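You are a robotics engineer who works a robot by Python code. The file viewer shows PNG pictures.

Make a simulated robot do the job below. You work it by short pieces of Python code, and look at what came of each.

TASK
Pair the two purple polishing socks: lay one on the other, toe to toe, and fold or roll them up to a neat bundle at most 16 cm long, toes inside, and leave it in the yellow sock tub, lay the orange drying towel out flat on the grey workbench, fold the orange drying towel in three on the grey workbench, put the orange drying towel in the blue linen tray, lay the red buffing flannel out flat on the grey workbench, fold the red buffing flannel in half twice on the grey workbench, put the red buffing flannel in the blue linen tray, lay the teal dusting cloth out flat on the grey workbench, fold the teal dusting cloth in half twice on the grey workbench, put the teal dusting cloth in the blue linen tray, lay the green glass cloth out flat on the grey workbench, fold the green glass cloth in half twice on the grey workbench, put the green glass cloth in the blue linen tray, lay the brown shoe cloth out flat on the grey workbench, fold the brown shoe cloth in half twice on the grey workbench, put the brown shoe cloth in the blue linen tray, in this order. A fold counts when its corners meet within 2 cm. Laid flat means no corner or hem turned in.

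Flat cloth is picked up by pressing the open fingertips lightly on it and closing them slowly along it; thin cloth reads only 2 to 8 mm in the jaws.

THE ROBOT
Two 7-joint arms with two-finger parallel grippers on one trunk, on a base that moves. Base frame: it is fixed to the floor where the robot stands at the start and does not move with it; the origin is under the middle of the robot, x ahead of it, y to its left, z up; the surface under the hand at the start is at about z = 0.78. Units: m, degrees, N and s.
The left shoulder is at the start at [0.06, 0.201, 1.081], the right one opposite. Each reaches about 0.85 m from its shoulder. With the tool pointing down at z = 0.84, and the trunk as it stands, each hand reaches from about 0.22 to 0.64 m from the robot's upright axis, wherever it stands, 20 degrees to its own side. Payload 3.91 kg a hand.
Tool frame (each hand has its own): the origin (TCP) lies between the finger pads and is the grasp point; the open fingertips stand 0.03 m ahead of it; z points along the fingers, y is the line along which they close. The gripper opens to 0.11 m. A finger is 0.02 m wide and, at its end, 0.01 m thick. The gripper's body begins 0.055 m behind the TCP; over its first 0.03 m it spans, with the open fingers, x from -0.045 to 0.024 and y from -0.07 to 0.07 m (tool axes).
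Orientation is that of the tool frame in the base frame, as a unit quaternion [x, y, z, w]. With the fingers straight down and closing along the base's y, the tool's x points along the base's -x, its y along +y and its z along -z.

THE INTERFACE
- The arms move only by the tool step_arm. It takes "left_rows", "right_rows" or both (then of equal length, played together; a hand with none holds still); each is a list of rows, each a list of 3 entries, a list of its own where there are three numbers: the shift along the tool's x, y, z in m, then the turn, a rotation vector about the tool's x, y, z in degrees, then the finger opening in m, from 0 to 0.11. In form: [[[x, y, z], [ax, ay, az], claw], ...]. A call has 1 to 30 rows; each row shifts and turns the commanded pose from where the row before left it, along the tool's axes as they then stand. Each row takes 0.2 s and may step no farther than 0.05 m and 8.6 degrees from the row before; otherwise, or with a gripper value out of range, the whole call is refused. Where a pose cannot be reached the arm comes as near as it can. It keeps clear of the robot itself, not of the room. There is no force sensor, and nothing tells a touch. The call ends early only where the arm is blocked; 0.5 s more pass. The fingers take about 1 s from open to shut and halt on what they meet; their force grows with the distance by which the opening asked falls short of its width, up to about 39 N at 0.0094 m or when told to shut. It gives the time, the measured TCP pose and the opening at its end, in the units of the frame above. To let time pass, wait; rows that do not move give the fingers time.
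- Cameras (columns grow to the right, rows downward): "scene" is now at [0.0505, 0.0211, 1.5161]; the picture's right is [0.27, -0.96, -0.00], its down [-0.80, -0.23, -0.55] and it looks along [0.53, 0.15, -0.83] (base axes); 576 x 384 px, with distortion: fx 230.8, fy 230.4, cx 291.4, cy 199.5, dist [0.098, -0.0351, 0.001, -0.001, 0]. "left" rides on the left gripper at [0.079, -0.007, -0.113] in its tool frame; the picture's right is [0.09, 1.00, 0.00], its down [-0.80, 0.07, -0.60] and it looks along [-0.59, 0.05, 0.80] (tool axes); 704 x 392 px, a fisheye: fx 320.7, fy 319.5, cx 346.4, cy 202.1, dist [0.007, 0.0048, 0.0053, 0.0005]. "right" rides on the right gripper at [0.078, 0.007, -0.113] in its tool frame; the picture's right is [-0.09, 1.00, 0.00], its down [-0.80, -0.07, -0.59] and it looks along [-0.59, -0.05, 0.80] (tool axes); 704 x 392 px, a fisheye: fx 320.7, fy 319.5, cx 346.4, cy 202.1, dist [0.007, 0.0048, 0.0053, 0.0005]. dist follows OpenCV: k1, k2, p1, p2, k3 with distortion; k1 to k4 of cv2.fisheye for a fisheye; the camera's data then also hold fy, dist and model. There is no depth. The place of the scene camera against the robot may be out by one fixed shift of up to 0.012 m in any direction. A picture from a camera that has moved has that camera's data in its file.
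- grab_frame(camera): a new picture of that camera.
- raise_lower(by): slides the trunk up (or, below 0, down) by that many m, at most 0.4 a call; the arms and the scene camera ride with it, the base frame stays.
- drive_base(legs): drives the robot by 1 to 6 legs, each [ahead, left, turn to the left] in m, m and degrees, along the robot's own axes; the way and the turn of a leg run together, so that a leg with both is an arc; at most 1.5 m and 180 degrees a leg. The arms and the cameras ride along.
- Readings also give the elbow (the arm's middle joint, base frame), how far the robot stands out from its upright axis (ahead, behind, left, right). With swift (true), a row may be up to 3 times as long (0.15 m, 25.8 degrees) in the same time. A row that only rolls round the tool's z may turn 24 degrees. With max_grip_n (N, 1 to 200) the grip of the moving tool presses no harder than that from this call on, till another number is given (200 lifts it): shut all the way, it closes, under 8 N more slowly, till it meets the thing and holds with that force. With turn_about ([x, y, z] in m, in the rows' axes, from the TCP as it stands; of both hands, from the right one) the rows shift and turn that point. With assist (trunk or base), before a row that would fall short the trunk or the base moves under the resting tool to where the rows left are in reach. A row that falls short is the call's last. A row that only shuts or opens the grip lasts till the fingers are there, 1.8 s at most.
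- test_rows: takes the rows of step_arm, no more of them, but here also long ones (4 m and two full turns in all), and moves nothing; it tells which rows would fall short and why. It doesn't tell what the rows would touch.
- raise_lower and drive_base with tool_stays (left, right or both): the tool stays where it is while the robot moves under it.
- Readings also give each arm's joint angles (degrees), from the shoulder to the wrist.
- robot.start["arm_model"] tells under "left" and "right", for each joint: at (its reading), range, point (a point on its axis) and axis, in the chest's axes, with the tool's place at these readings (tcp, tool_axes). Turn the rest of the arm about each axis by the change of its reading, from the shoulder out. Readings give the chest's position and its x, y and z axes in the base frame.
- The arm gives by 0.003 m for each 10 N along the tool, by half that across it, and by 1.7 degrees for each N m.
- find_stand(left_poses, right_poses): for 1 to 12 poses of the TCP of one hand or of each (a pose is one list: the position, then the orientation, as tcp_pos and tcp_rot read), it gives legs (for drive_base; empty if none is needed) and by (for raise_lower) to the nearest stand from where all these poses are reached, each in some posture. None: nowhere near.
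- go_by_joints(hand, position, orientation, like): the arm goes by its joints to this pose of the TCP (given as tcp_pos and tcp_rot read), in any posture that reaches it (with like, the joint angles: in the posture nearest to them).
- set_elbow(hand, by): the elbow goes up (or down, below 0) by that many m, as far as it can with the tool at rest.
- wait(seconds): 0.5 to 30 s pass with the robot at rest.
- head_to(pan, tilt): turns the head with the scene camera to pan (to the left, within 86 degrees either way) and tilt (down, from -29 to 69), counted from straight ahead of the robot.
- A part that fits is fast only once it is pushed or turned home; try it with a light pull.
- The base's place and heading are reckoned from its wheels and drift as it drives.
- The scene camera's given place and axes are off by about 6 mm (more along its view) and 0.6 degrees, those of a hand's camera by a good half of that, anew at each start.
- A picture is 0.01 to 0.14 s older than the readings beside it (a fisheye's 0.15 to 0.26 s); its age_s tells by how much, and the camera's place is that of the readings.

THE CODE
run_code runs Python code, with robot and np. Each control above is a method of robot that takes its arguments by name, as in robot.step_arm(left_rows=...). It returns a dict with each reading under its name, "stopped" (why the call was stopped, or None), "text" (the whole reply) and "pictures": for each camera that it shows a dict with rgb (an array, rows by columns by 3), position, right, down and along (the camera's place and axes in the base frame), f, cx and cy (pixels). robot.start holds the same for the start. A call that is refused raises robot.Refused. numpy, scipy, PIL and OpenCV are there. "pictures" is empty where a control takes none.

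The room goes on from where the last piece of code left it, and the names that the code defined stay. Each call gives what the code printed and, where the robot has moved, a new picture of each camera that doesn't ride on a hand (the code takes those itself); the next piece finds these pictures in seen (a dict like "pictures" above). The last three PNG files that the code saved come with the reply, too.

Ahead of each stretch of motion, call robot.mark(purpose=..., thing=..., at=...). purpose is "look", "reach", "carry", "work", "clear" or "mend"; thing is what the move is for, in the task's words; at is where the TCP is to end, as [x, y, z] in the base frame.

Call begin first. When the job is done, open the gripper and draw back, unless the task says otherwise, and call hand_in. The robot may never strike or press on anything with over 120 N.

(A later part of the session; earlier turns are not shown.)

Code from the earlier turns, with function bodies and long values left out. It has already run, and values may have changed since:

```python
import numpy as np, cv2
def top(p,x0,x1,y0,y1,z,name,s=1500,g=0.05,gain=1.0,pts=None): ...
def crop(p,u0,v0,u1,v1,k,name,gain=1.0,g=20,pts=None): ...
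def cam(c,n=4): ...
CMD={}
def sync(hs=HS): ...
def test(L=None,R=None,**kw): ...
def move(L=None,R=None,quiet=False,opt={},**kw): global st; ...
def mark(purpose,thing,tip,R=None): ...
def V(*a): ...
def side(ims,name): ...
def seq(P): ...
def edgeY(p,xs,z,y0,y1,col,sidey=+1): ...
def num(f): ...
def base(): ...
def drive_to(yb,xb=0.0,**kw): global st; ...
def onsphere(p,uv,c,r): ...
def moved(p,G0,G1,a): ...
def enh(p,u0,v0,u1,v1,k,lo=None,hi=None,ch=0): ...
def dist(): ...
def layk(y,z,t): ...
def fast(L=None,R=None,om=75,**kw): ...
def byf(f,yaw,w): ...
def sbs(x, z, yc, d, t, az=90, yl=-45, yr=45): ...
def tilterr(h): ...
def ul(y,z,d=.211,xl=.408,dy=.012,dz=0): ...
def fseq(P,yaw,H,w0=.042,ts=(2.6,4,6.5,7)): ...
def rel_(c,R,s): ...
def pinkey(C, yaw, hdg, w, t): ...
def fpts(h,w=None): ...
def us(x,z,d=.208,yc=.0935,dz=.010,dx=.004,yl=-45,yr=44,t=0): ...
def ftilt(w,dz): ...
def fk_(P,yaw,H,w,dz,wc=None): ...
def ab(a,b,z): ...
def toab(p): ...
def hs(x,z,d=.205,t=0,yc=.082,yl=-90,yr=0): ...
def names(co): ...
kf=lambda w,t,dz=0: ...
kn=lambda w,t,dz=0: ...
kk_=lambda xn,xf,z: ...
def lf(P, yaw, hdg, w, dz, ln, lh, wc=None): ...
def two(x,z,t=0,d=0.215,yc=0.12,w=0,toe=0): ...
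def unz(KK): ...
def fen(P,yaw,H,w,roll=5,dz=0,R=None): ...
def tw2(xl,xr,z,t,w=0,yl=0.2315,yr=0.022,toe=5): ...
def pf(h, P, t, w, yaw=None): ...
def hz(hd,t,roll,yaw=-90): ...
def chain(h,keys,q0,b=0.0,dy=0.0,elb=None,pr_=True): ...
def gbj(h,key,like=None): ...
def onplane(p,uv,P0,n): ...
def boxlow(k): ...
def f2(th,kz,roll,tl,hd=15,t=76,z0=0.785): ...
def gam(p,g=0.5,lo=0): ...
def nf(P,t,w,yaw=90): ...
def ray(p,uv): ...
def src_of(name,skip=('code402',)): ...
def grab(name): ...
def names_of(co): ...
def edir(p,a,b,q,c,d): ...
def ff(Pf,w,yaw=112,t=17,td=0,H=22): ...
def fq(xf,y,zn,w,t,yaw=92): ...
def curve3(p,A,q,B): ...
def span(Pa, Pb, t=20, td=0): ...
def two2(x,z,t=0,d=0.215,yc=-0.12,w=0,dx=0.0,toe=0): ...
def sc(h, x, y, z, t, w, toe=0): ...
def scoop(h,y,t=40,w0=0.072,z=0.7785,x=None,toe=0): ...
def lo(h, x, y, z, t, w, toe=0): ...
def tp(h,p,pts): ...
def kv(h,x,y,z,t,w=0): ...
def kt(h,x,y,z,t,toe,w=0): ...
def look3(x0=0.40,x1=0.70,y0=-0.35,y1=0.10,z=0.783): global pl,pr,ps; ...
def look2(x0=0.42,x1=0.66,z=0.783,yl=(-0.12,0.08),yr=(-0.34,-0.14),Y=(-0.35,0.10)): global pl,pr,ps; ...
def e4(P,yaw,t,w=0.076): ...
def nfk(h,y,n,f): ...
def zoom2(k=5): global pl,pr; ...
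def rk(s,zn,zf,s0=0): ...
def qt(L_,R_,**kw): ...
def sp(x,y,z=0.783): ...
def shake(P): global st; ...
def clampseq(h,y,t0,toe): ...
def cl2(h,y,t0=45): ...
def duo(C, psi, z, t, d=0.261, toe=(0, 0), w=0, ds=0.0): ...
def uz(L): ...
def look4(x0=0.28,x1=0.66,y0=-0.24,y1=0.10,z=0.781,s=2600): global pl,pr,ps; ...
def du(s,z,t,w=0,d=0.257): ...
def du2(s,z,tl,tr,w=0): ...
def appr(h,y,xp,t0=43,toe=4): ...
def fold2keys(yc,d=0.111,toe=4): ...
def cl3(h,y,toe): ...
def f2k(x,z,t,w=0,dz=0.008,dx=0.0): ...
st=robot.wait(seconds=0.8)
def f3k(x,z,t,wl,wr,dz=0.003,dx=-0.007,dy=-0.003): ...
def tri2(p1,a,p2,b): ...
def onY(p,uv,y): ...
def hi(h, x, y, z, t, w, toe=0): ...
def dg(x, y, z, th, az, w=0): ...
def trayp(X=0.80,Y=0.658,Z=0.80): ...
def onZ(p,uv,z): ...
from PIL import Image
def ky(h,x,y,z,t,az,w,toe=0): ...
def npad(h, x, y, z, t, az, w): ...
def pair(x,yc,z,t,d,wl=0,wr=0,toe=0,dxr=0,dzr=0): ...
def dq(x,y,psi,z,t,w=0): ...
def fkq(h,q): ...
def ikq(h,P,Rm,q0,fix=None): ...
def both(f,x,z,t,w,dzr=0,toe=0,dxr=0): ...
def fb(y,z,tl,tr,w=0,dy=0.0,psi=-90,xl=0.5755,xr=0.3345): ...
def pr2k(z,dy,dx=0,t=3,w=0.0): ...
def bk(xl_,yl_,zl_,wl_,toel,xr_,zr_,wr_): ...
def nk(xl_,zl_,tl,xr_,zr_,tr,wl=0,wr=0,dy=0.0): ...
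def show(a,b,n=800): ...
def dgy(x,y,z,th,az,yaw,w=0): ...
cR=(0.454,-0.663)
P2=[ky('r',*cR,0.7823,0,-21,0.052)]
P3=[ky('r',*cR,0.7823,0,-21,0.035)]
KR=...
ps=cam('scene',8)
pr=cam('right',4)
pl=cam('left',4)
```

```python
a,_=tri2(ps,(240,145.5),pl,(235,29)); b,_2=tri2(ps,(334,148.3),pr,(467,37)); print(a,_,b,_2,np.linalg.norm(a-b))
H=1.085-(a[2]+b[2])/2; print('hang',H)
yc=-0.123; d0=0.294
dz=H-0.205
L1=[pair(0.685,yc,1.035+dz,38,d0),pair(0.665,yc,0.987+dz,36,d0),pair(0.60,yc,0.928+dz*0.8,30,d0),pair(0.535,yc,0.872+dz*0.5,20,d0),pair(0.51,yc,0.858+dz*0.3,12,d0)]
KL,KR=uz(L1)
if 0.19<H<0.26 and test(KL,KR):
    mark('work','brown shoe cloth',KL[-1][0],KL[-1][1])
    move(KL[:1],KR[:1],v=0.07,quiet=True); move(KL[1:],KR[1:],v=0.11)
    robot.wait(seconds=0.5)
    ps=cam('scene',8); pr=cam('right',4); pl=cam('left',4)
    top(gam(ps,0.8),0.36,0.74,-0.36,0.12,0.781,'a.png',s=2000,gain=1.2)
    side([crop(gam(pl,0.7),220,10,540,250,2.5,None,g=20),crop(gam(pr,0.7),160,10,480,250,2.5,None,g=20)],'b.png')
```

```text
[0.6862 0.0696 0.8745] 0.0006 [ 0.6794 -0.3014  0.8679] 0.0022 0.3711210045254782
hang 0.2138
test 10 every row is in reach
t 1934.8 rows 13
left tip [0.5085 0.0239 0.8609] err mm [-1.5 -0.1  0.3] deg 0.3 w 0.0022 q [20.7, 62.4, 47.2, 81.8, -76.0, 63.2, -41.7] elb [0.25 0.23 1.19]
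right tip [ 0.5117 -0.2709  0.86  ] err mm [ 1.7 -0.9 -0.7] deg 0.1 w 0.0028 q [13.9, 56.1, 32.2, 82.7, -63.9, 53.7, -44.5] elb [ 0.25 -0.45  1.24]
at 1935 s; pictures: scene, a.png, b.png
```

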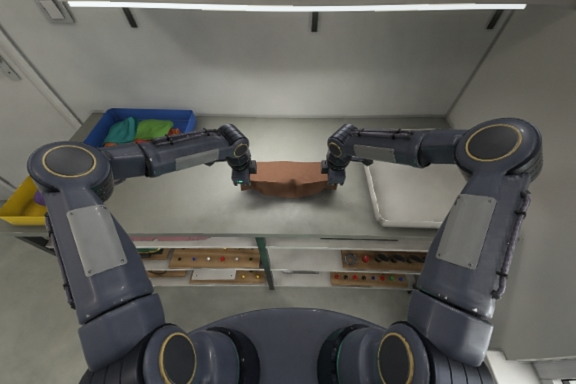

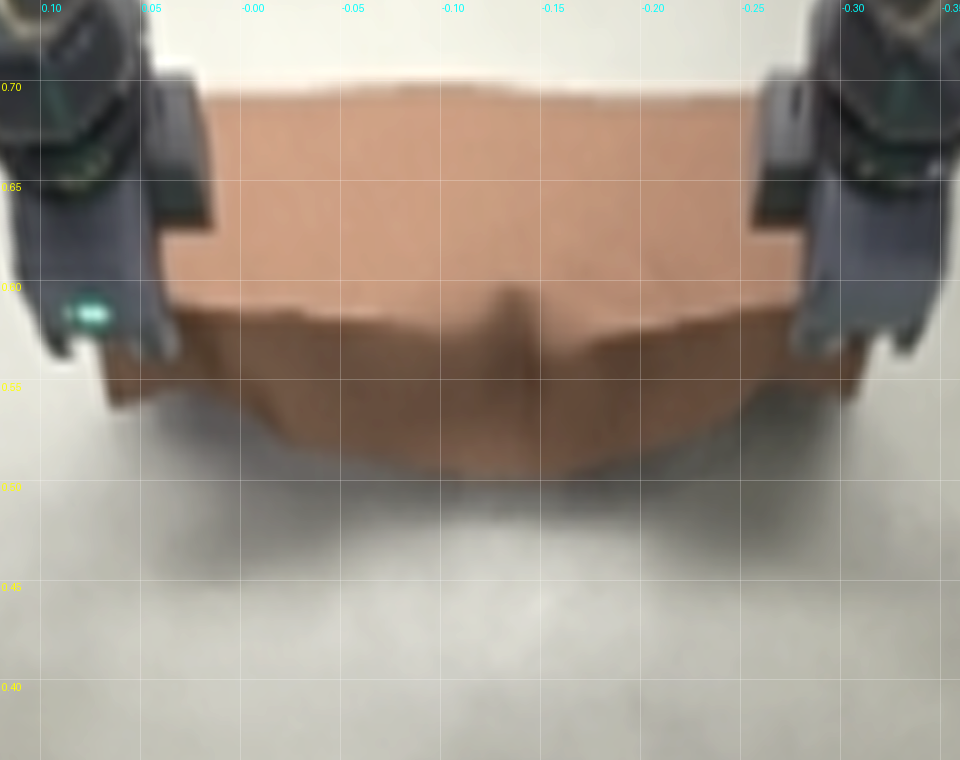

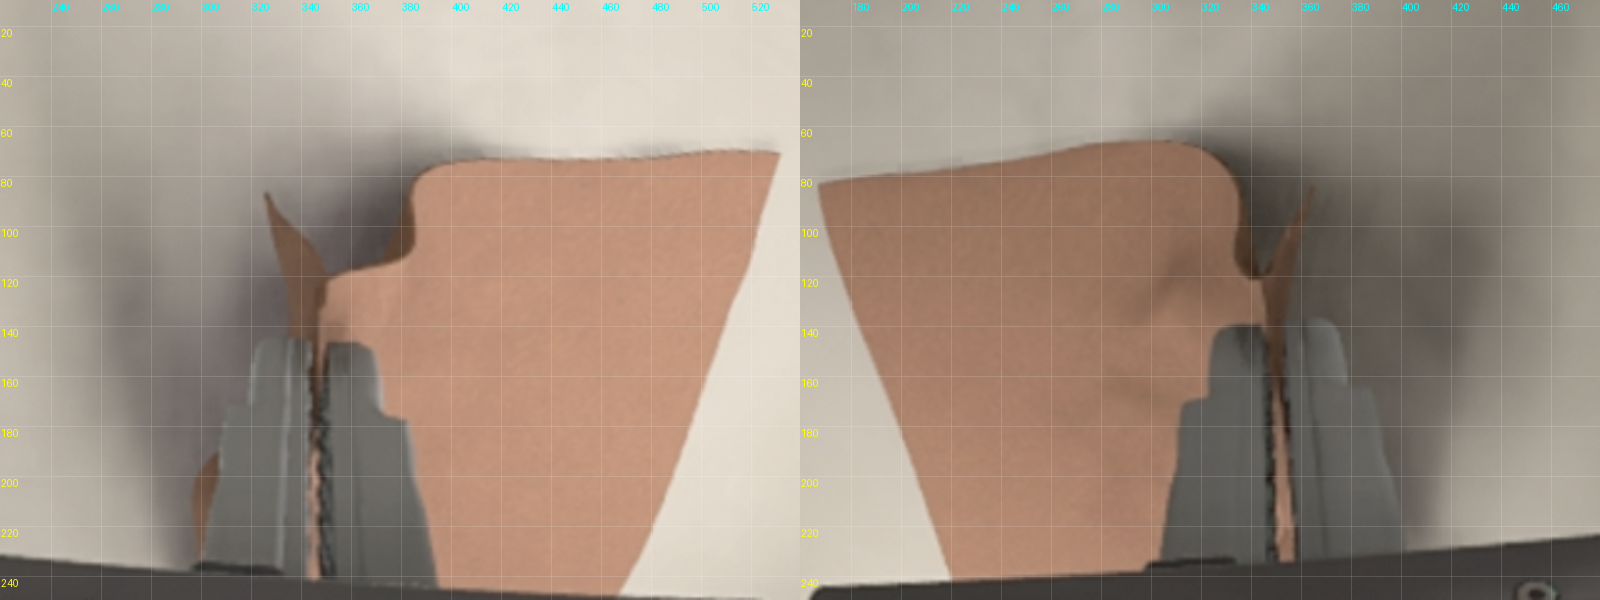

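```python
d0=0.308
L2=[pair(0.478,yc,0.86,-4,0.303),pair(0.458,yc,0.855,-18,d0),pair(0.460,yc,0.83,-18,d0),pair(0.462,yc,0.805,-14,d0)]
KL,KR=uz(L2)
if test(KL,KR):
    move(KL,KR,v=0.07,om=25)
    robot.wait(seconds=0.5)
    ps=cam('scene',8); pr=cam('right',4); pl=cam('left',4)
    top(gam(ps,0.8),0.32,0.70,-0.36,0.12,0.781,'a.png',s=2000,gain=1.2)
    side([crop(gam(pl,0.7),220,10,540,250,2.5,None,g=20),crop(gam(pr,0.7),160,10,480,250,2.5,None,g=20)],'b.png')
```

```text
test 8 every row is in reach
t 1938.0 rows 11
left tip [0.4612 0.0315 0.8055] err mm [-0.8  0.5  0.5] deg 0.3 w 0.0022 q [18.6, 74.3, 46.4, 64.4, -62.8, 83.5, -55.7] elb [0.28 0.21 1.13]
right tip [ 0.461  -0.2787  0.8047] err mm [-1.  -1.7 -0.3] deg 0.3 w 0.0027 q [13.8, 69.2, 32.6, 65.8, -50.5, 76.4, -58.6] elb [ 0.28 -0.43  1.17]
at 1939 s; pictures: scene, a.png, b.png
```

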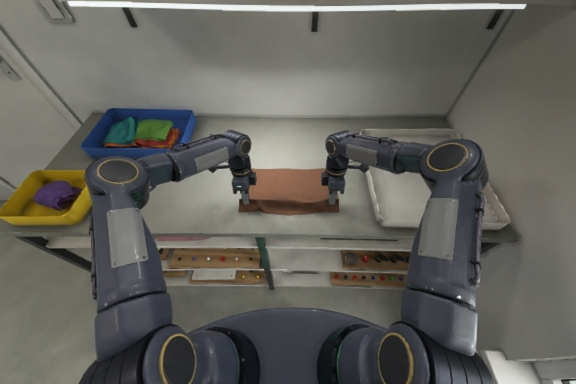

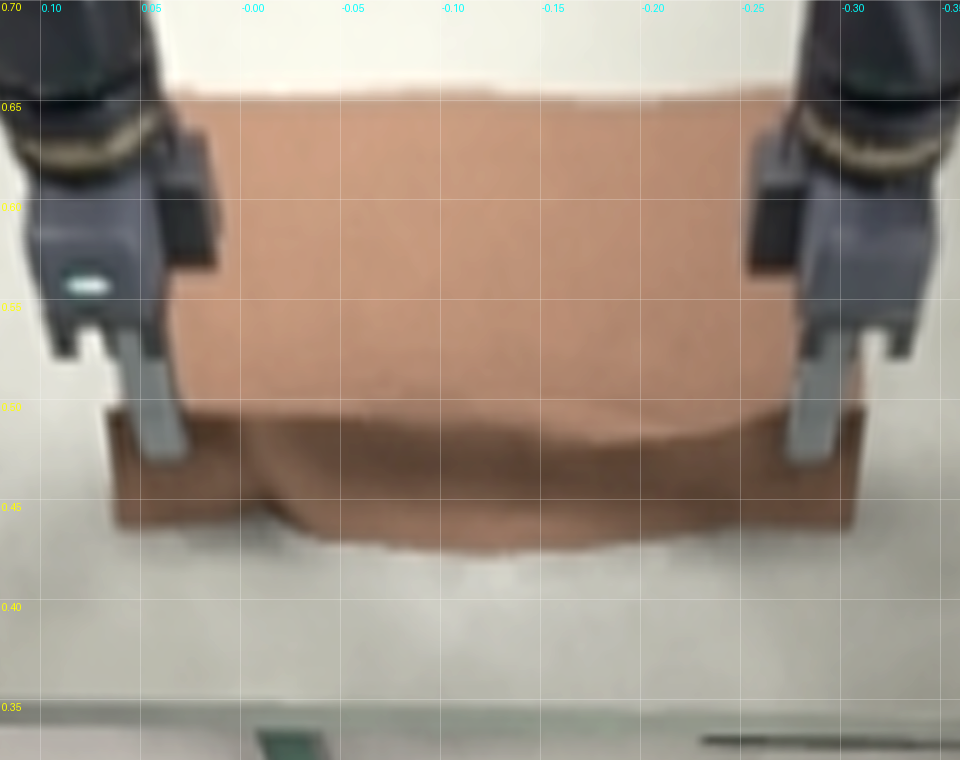

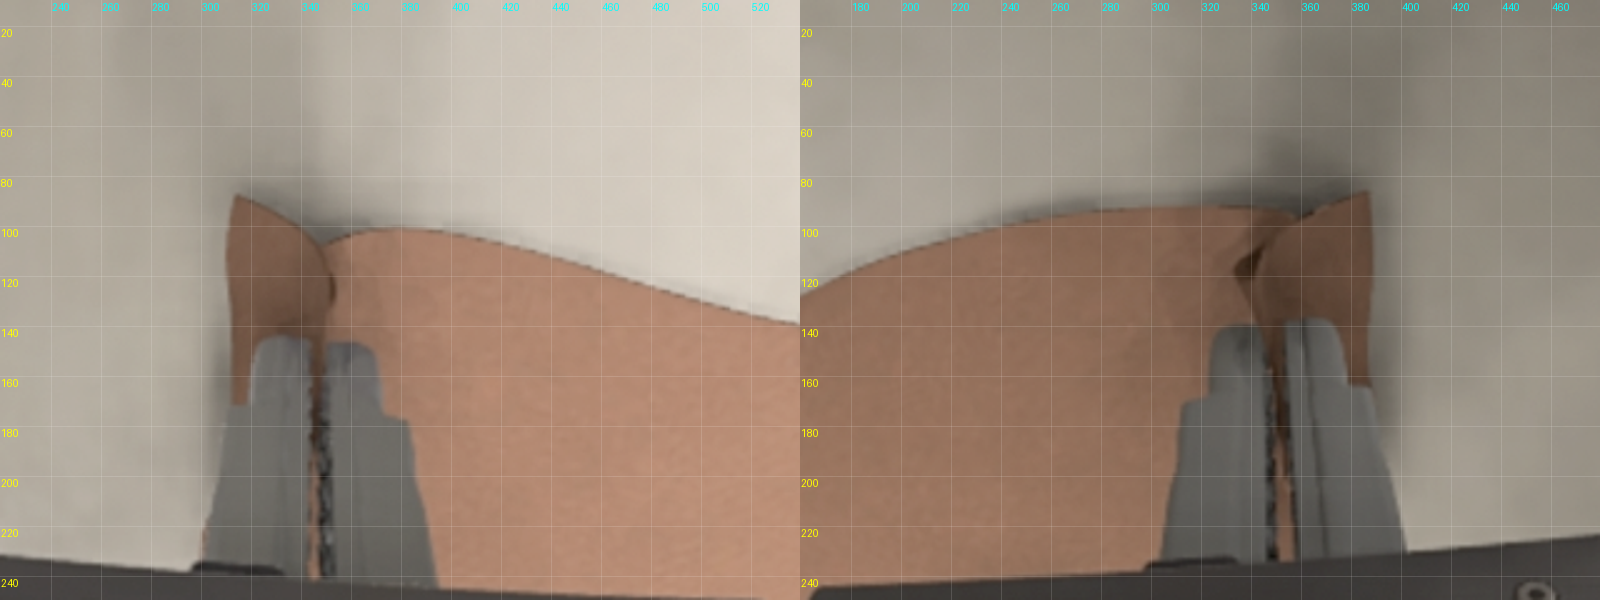

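```python
y1,y2=yc+d0/2,yc-d0/2
A=[pair(0.455,yc,0.793,-5,d0),[npad('l',0.438,y1,0.7788,5,0,0.0),npad('r',0.438,y2,0.7783,5,0,0.0)]]
B=[[npad('l',0.424,y1+0.001,0.7788,7,0,0.014),npad('r',0.424,y2-0.001,0.7783,7,0,0.014)],
   [npad('l',0.392,y1+0.004,0.7788,9,-2,0.044),npad('r',0.392,y2-0.004,0.7783,9,2,0.044)],
   [npad('l',0.360,y1+0.006,0.7788,11,-3,0.066),npad('r',0.360,y2-0.006,0.7783,11,3,0.066)]]
KL,KR=uz(A+B)
if test(KL,KR):
    mark('work','brown shoe cloth',KL[-1][0],KL[-1][1])
    move(*uz(A),v=0.035,om=22,quiet=True)
    move(*uz(B),v=0.04,om=25)
    robot.wait(seconds=0.5)
    ps=cam('scene',8); pr=cam('right',4); pl=cam('left',4)
    top(gam(ps,0.8),0.32,0.70,-0.36,0.12,0.781,'a.png',s=2000,gain=1.2)
    side([crop(gam(pl,0.7),220,10,540,250,2.5,None,g=20),crop(gam(pr,0.7),160,10,480,250,2.5,None,g=20)],'b.png')
```

```text
test 7 every row is in reach
t 1942.4 rows 8
left tip [0.4022 0.0361 0.7888] err mm [0.  1.3 1.8] deg 0.4 w 0.0663 q [28.8, 60.3, 42.2, 105.9, -89.0, 52.1, -26.5] elb [0.22 0.27 1.19]
right tip [ 0.4037 -0.2807  0.7906] err mm [1.6 0.1 4.1] deg 0.2 w 0.0657 q [15.8, 52.9, 23.9, 106.3, -78.3, 38.3, -26.7] elb [ 0.23 -0.46  1.25]
at 1943 s; pictures: scene, a.png, b.png
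```

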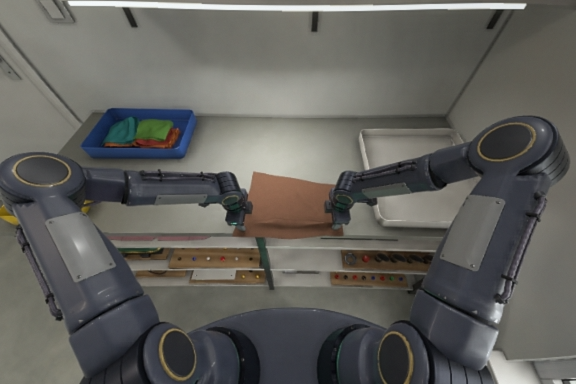

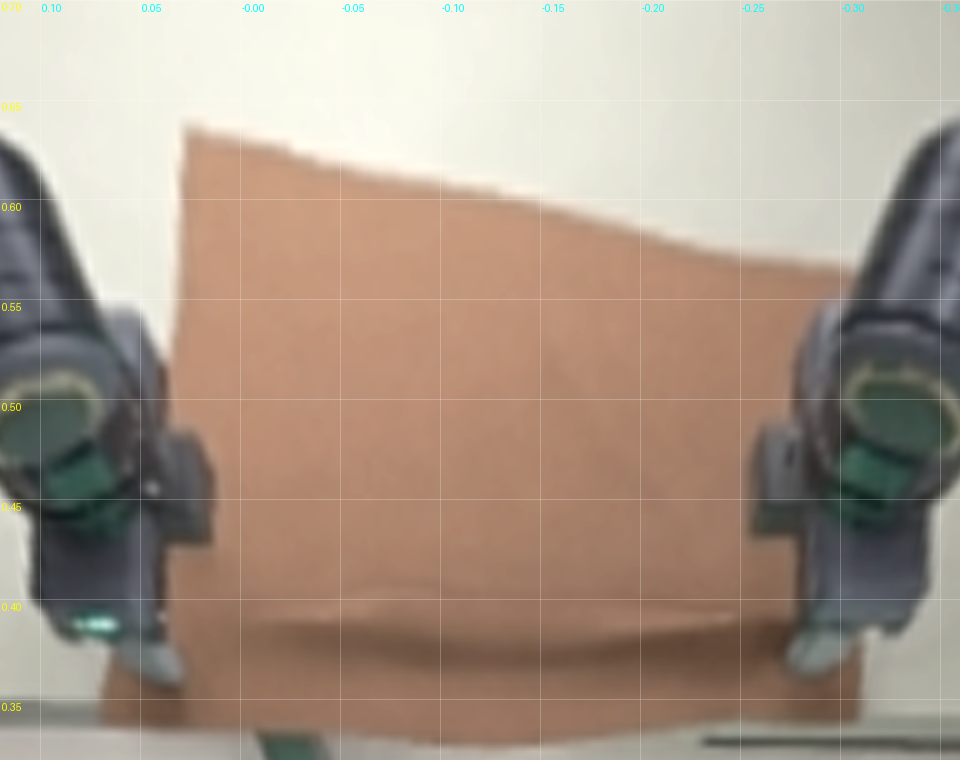

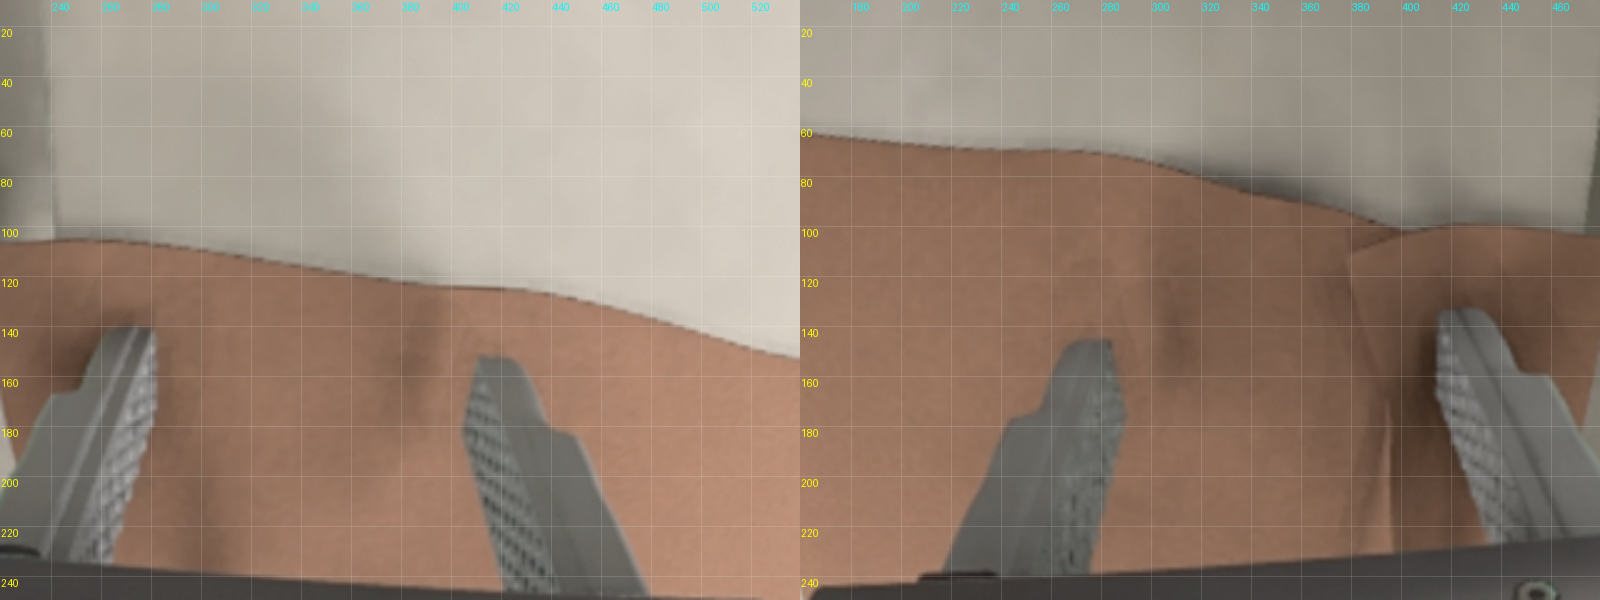

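```python
KR=[npad('r',0.36,y2-0.006,0.81,9,2,0.06),ky('r',0.44,-0.292,0.85,6,0,0.04),ky('r',0.47,-0.297,0.85,8,0,0.02)]
if test(None,KR):
    mark('mend','brown shoe cloth',V(0.54,-0.31,0.78),KR[-1][1])
    move(None,KR,v=0.12)
    robot.wait(seconds=0.5)
    ps=cam('scene',8); pr=cam('right',8)
    top(gam(ps,0.8),0.30,0.70,-0.38,0.12,0.781,'a.png',s=2000,gain=1.2)
    top(gam(pr,0.7),0.30,0.62,-0.38,-0.14,0.781,'b.png',s=3200,g=0.02)
    crop(gam(pr,0.7),380,20,600,220,5,'c.png',g=20)
```

```text
test 5 every row is in reach
t 1944.5 rows 6
right tip [ 0.4706 -0.2979  0.8517] err mm [ 0.6 -0.9  1.7] deg 0.2 w 0.0194 q [17.8, 52.4, 31.5, 89.6, -61.4, 52.8, -46.1] elb [ 0.23 -0.47  1.25]
at 1945 s; pictures: scene, a.png, b.png, c.png
```

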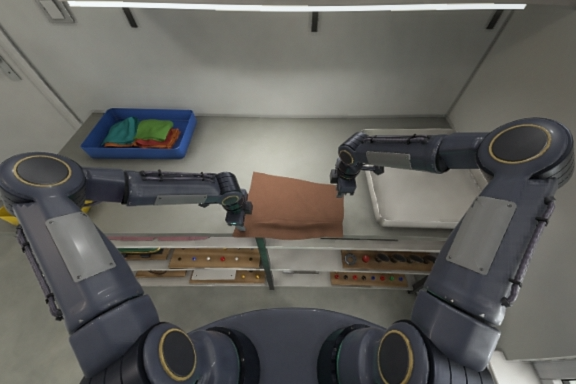

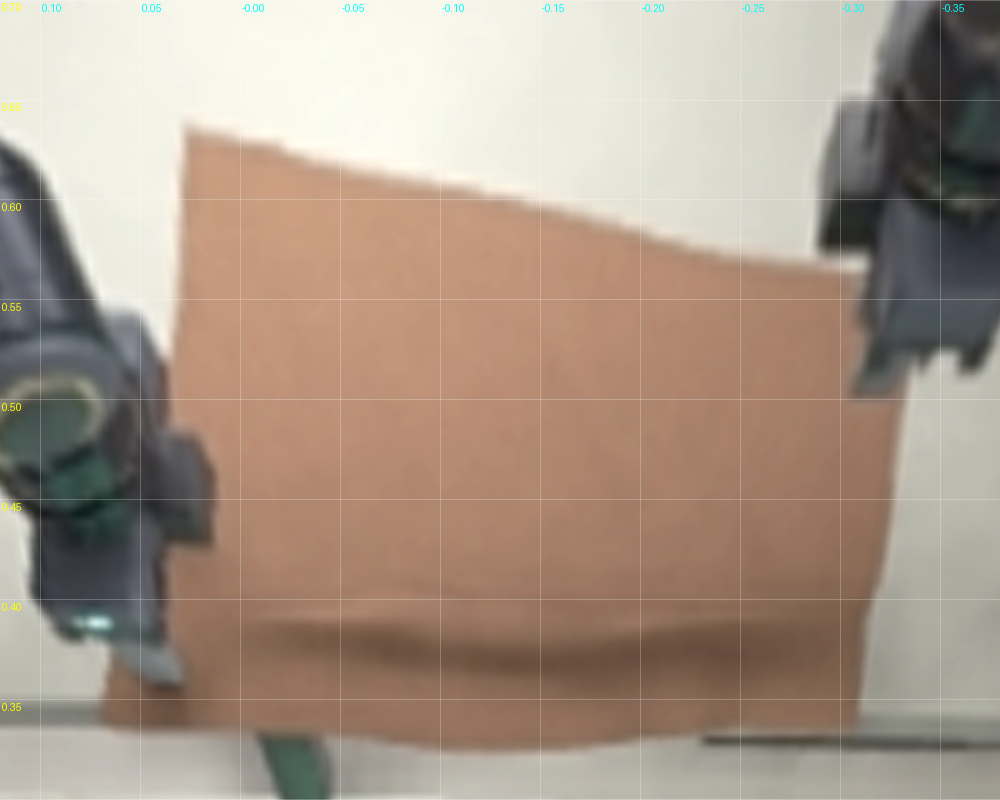

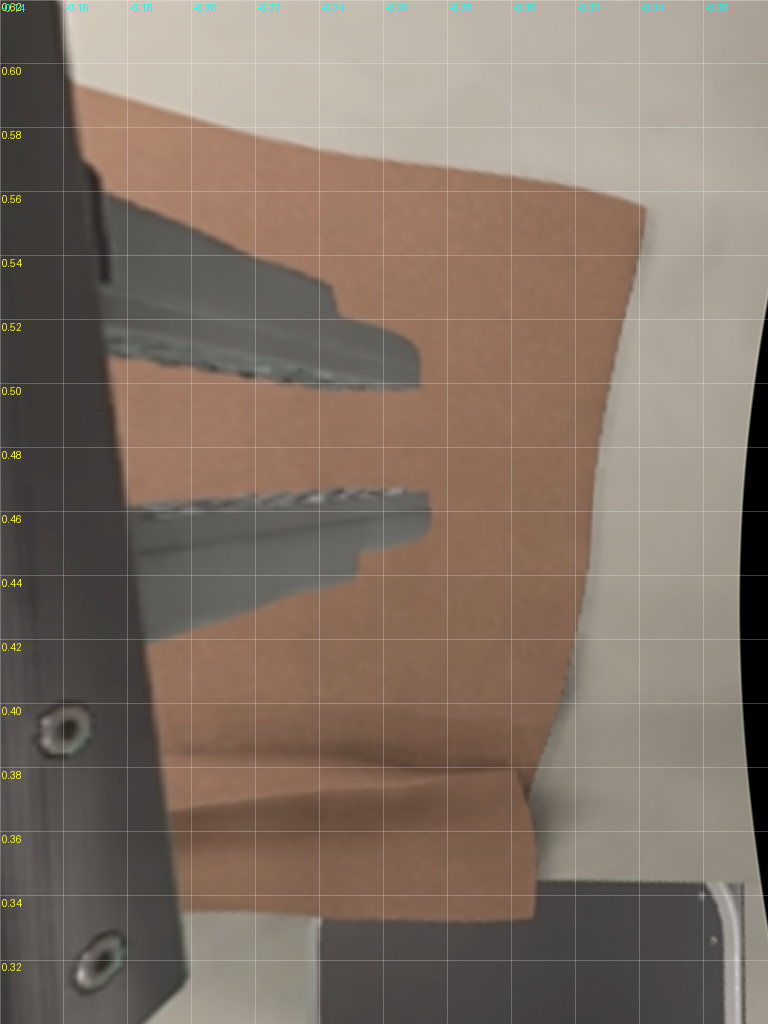

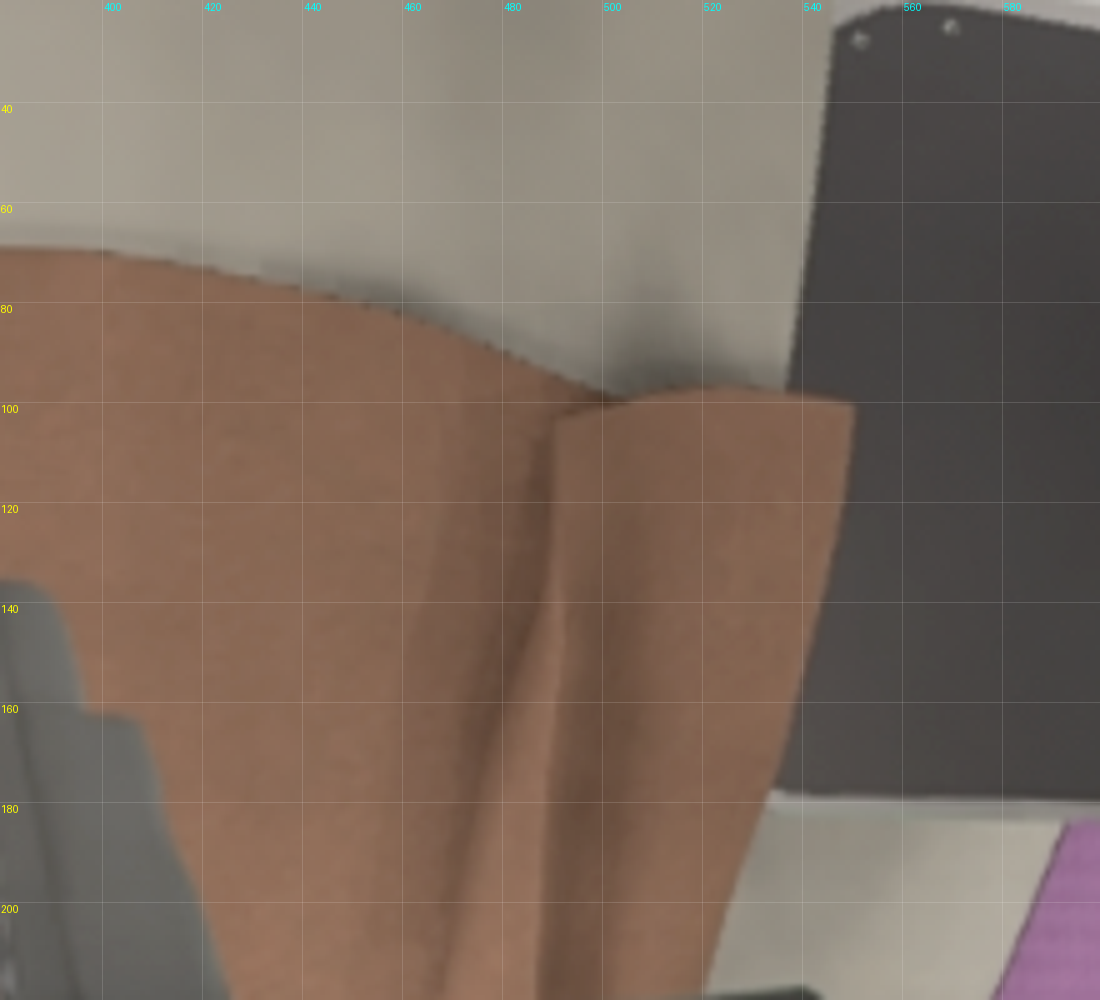

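```python
A=[npad('r',0.525,-0.316,0.81,14,0,0.004),npad('r',0.533,-0.318,0.793,15,0,0.004)]
B=[npad('r',0.533,-0.318,0.7788,15,0,0.004)]
C=[npad('r',0.578,-0.304,0.7788,16,5,0.004),npad('r',0.621,-0.284,0.7788,18,10,0.004)]
if test(None,A+B+C):
    mark('mend','brown shoe cloth',C[-1][0],C[-1][1])
    move(None,A,v=0.12,quiet=True); move(None,B,v=0.03); move(None,C,v=0.11)
    robot.wait(seconds=0.5)
    ps=cam('scene',8); pr=cam('right',8)
    top(gam(ps,0.8),0.30,0.70,-0.38,0.12,0.781,'a.png',s=2000,gain=1.2)
    Image.fromarray(gam(pr,0.7)['rgb'].astype(np.uint8)).resize((1408,784)).save('c.png')
```

```text
test 8 every row is in reach
t 1948.1 rows 4
right tip [ 0.545  -0.3189  0.7845] err mm [ 0.4 -0.9  2.6] deg 0.3 w 0.0043 q [18.3, 64.5, 27.7, 75.8, -69.1, 45.0, -48.7] elb [ 0.27 -0.46  1.18]
t 1949.7 rows 6
right tip [ 0.6315 -0.2836  0.7852] err mm [-0.7 -1.6  2.7] deg 0.5 w 0.0044 q [12.8, 77.0, 32.9, 49.6, -64.1, 51.2, -71.6] elb [ 0.3  -0.42  1.13]
at 1950 s; pictures: scene, a.png, c.png
```

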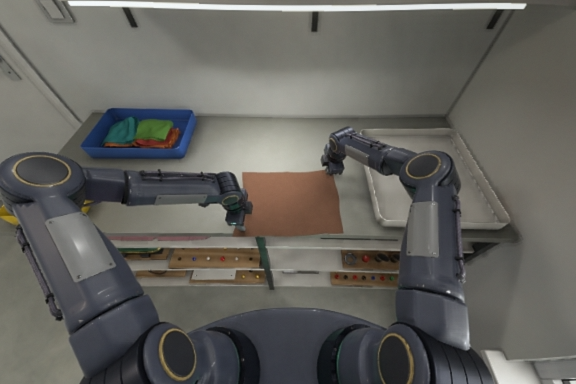

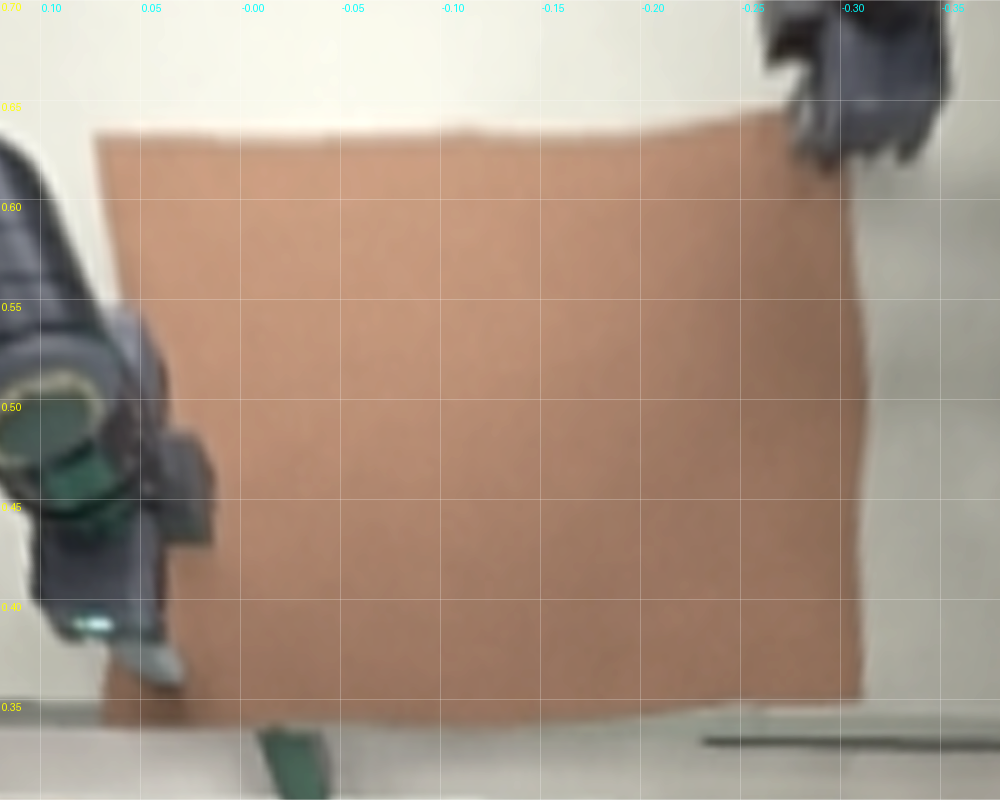

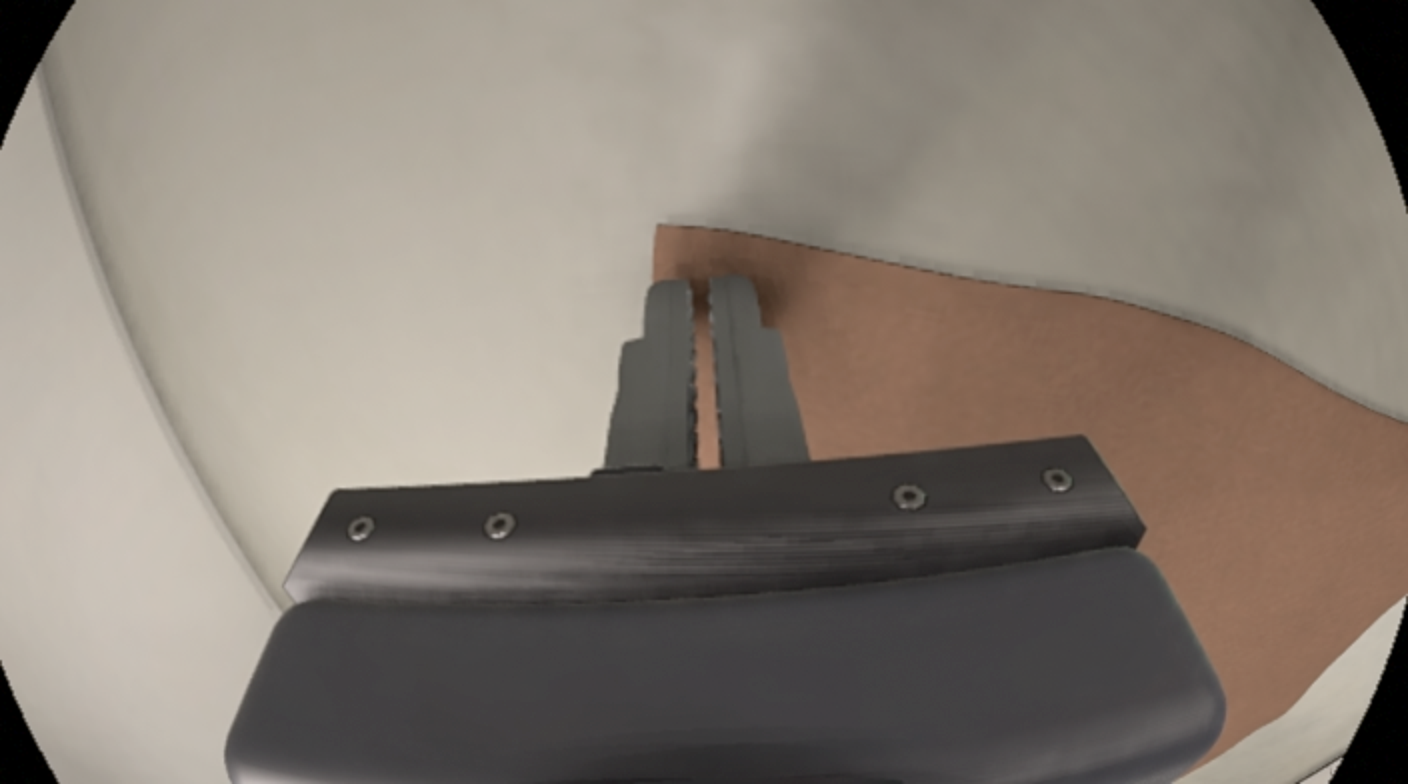

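```python
yl,yr=0.048,-0.289
KL=[npad('l',0.36,y1+0.006,0.805,13,-2,0.068),hi('l',0.378,yl,0.86,24,0.08)]
KR=[npad('r',0.62,-0.284,0.81,18,10,0.01),kt('r',0.585,-0.286,0.875,20,0,0.06)]
kR=hi('r',0.372,yr,0.885,32,0.08)
qn,c=ikq('right',*[v for v in fkq('right',np.array([25,40,46,140,-116,55,22.]))[:2]],np.array([25,55,30,131,-130,65,20.]),(0,25)) if False else (None,None)
if test(KL,KR):
    mark('clear','brown shoe cloth',KL[-1][0],KL[-1][1])
    move(KL,KR,v=0.12)
    robot.wait(seconds=1.0)
    ps=cam('scene',8); pl=cam('left',6)
    top(gam(ps,0.8),0.30,0.70,-0.38,0.12,0.781,'a.png',s=2000,gain=1.2)
    mark('reach','brown shoe cloth',kR[0],kR[1])
    gbj('right',kR,like=[25,48,40,136,-122,60,22])
    robot.wait(seconds=0.5)
    pr=cam('right',6)
    side([top(gam(pl,0.8),0.30,0.52,-0.06,0.10,0.781,None,s=3600,g=0.02),top(gam(pr,0.7),0.30,0.52,-0.34,-0.18,0.781,None,s=3600,g=0.02)],'b.png')
```

```text
test 5 every row is in reach
t 1952.0 rows 6
left tip [0.3404 0.0491 0.844 ] err mm [-1.   1.1  0.2] deg 0.4 w 0.0803 q [34.0, 46.5, 45.1, 129.8, -110.0, 48.7, 2.5] elb [0.17 0.29 1.25]
right tip [ 0.5854 -0.2884  0.875 ] err mm [ 0.4 -2.4  0. ] deg 0.1 w 0.0595 q [12.9, 59.7, 31.7, 70.8, -66.2, 51.2, -50.0] elb [ 0.26 -0.44  1.22]
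stopped None t 1955.4
left tip [0.3402 0.0489 0.8439] err mm [-1.3  0.9  0.1] deg 0.4 w 0.0803 q [33.9, 46.5, 45.1, 129.6, -109.7, 48.7, 2.2] elb [0.17 0.29 1.25]
right tip [ 0.3374 -0.2893  0.8653] err mm [-0.6 -0.3  1.5] deg 0.4 w 0.0595 q [31.2, 43.6, 43.8, 136.7, -122.1, 52.3, 18.6] elb [ 0.17 -0.53  1.27]
at 1956 s; pictures: scene, a.png, b.png
```

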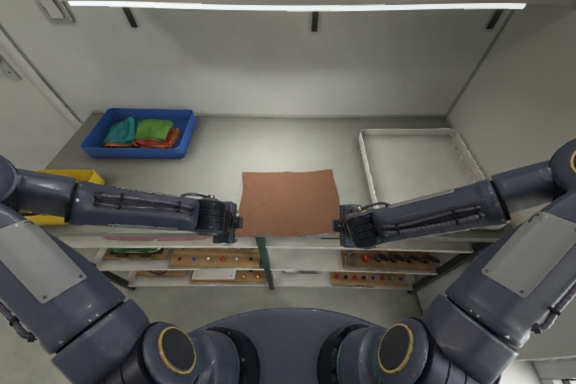

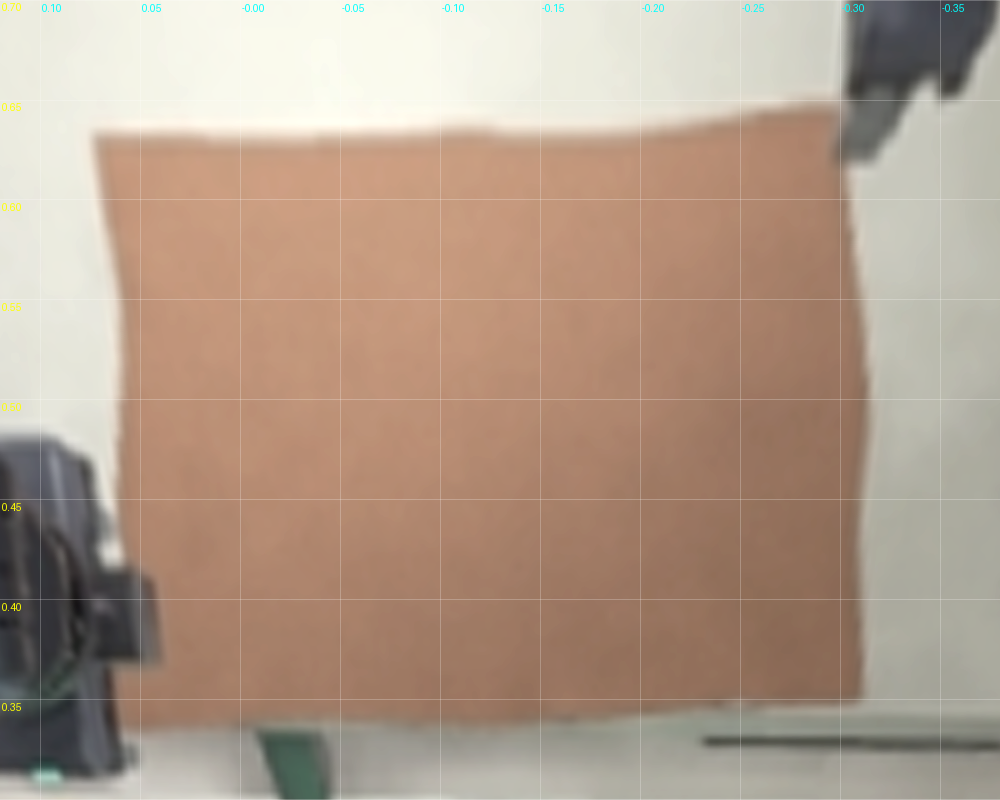

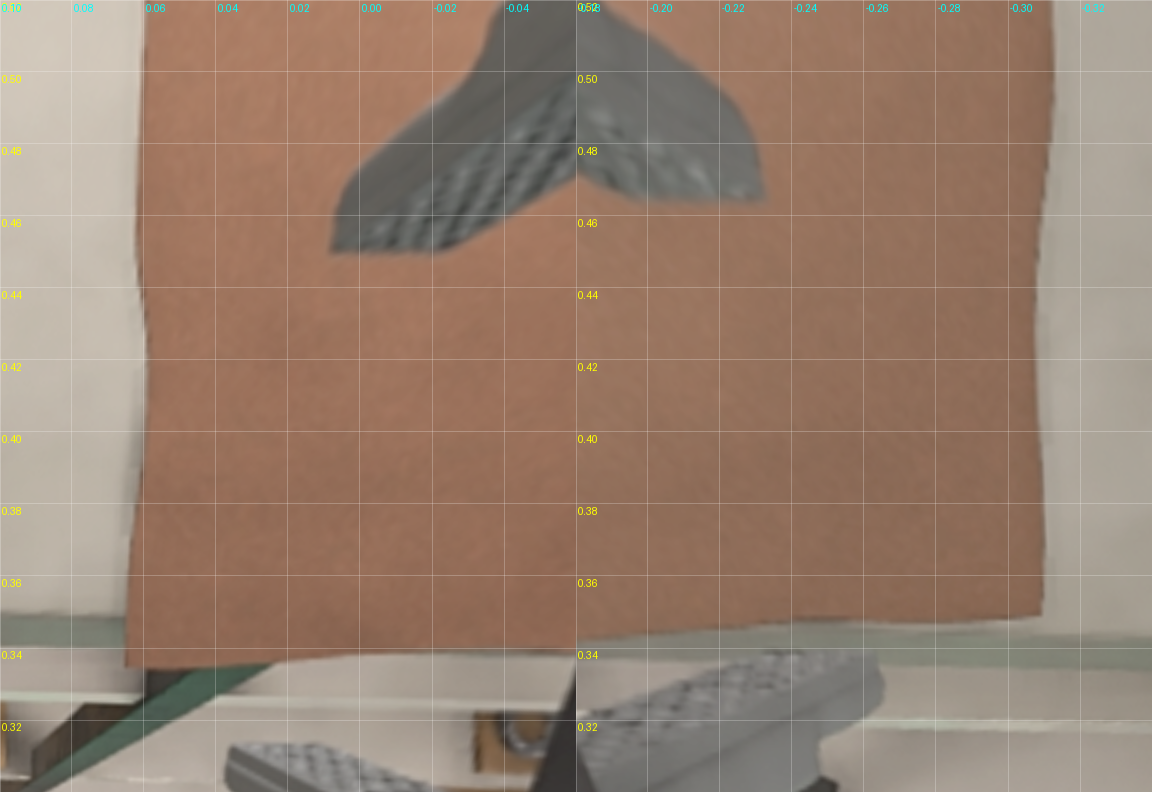

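```python
A=[kt('l',0.47,0.03,0.85,20,0,0.04),npad('l',0.595,0.006,0.815,17,0,0.004),npad('l',0.606,0.005,0.793,17,0,0.004)]
B=[npad('l',0.606,0.005,0.7788,17,0,0.004)]
C=[npad('l',0.628,0.005,0.7788,18,0,0.004)]
D=[npad('l',0.627,0.005,0.805,18,0,0.01),kt('l',0.55,0.02,0.875,22,0,0.08)]
kL=hi('l',0.374,yl,0.875,32,0.08)
if test(A+B+C+D,None):
    mark('mend','brown shoe cloth',C[-1][0],C[-1][1])
    move(A,None,v=0.2,quiet=True); move(B,None,v=0.035,quiet=True); move(C,None,v=0.04)
    mark('reach','brown shoe cloth',kL[0],kL[1])
    move(D,None,v=0.14,quiet=True)
    gbj('left',kL,like=[31,52,42,135,-128,58,20])
    robot.wait(seconds=1.0)
    ps=cam('scene',8); pl=cam('left',6); pr=cam('right',6)
    top(gam(ps,0.8),0.30,0.70,-0.38,0.12,0.781,'a.png',s=2000,gain=1.2)
    side([top(gam(pl,0.8),0.30,0.52,-0.06,0.10,0.781,None,s=3600,g=0.02),top(gam(pr,0.7),0.30,0.52,-0.34,-0.18,0.781,None,s=3600,g=0.02)],'b.png')
```

```text
test 15 every row is in reach
t 1961.6 rows 4
left tip [0.6389 0.006  0.785 ] err mm [-0.5  1.   2.5] deg 0.5 w 0.0028 q [10.2, 83.7, 44.6, 43.5, -78.3, 58.7, -58.9] elb [0.3  0.15 1.09]
stopped None t 1965.7
left tip [0.3397 0.0479 0.8544] err mm [-0.4 -0.1  0.6] deg 0.3 w 0.0792 q [32.6, 46.0, 42.6, 135.4, -125.6, 51.7, 17.0] elb [0.17 0.28 1.26]
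right tip [ 0.3379 -0.2893  0.8651] err mm [-0.2 -0.3  1.3] deg 0.5 w 0.0595 q [31.2, 43.9, 43.6, 136.5, -122.3, 52.4, 18.5] elb [ 0.18 -0.52  1.27]
at 1967 s; pictures: scene, a.png, b.png
```

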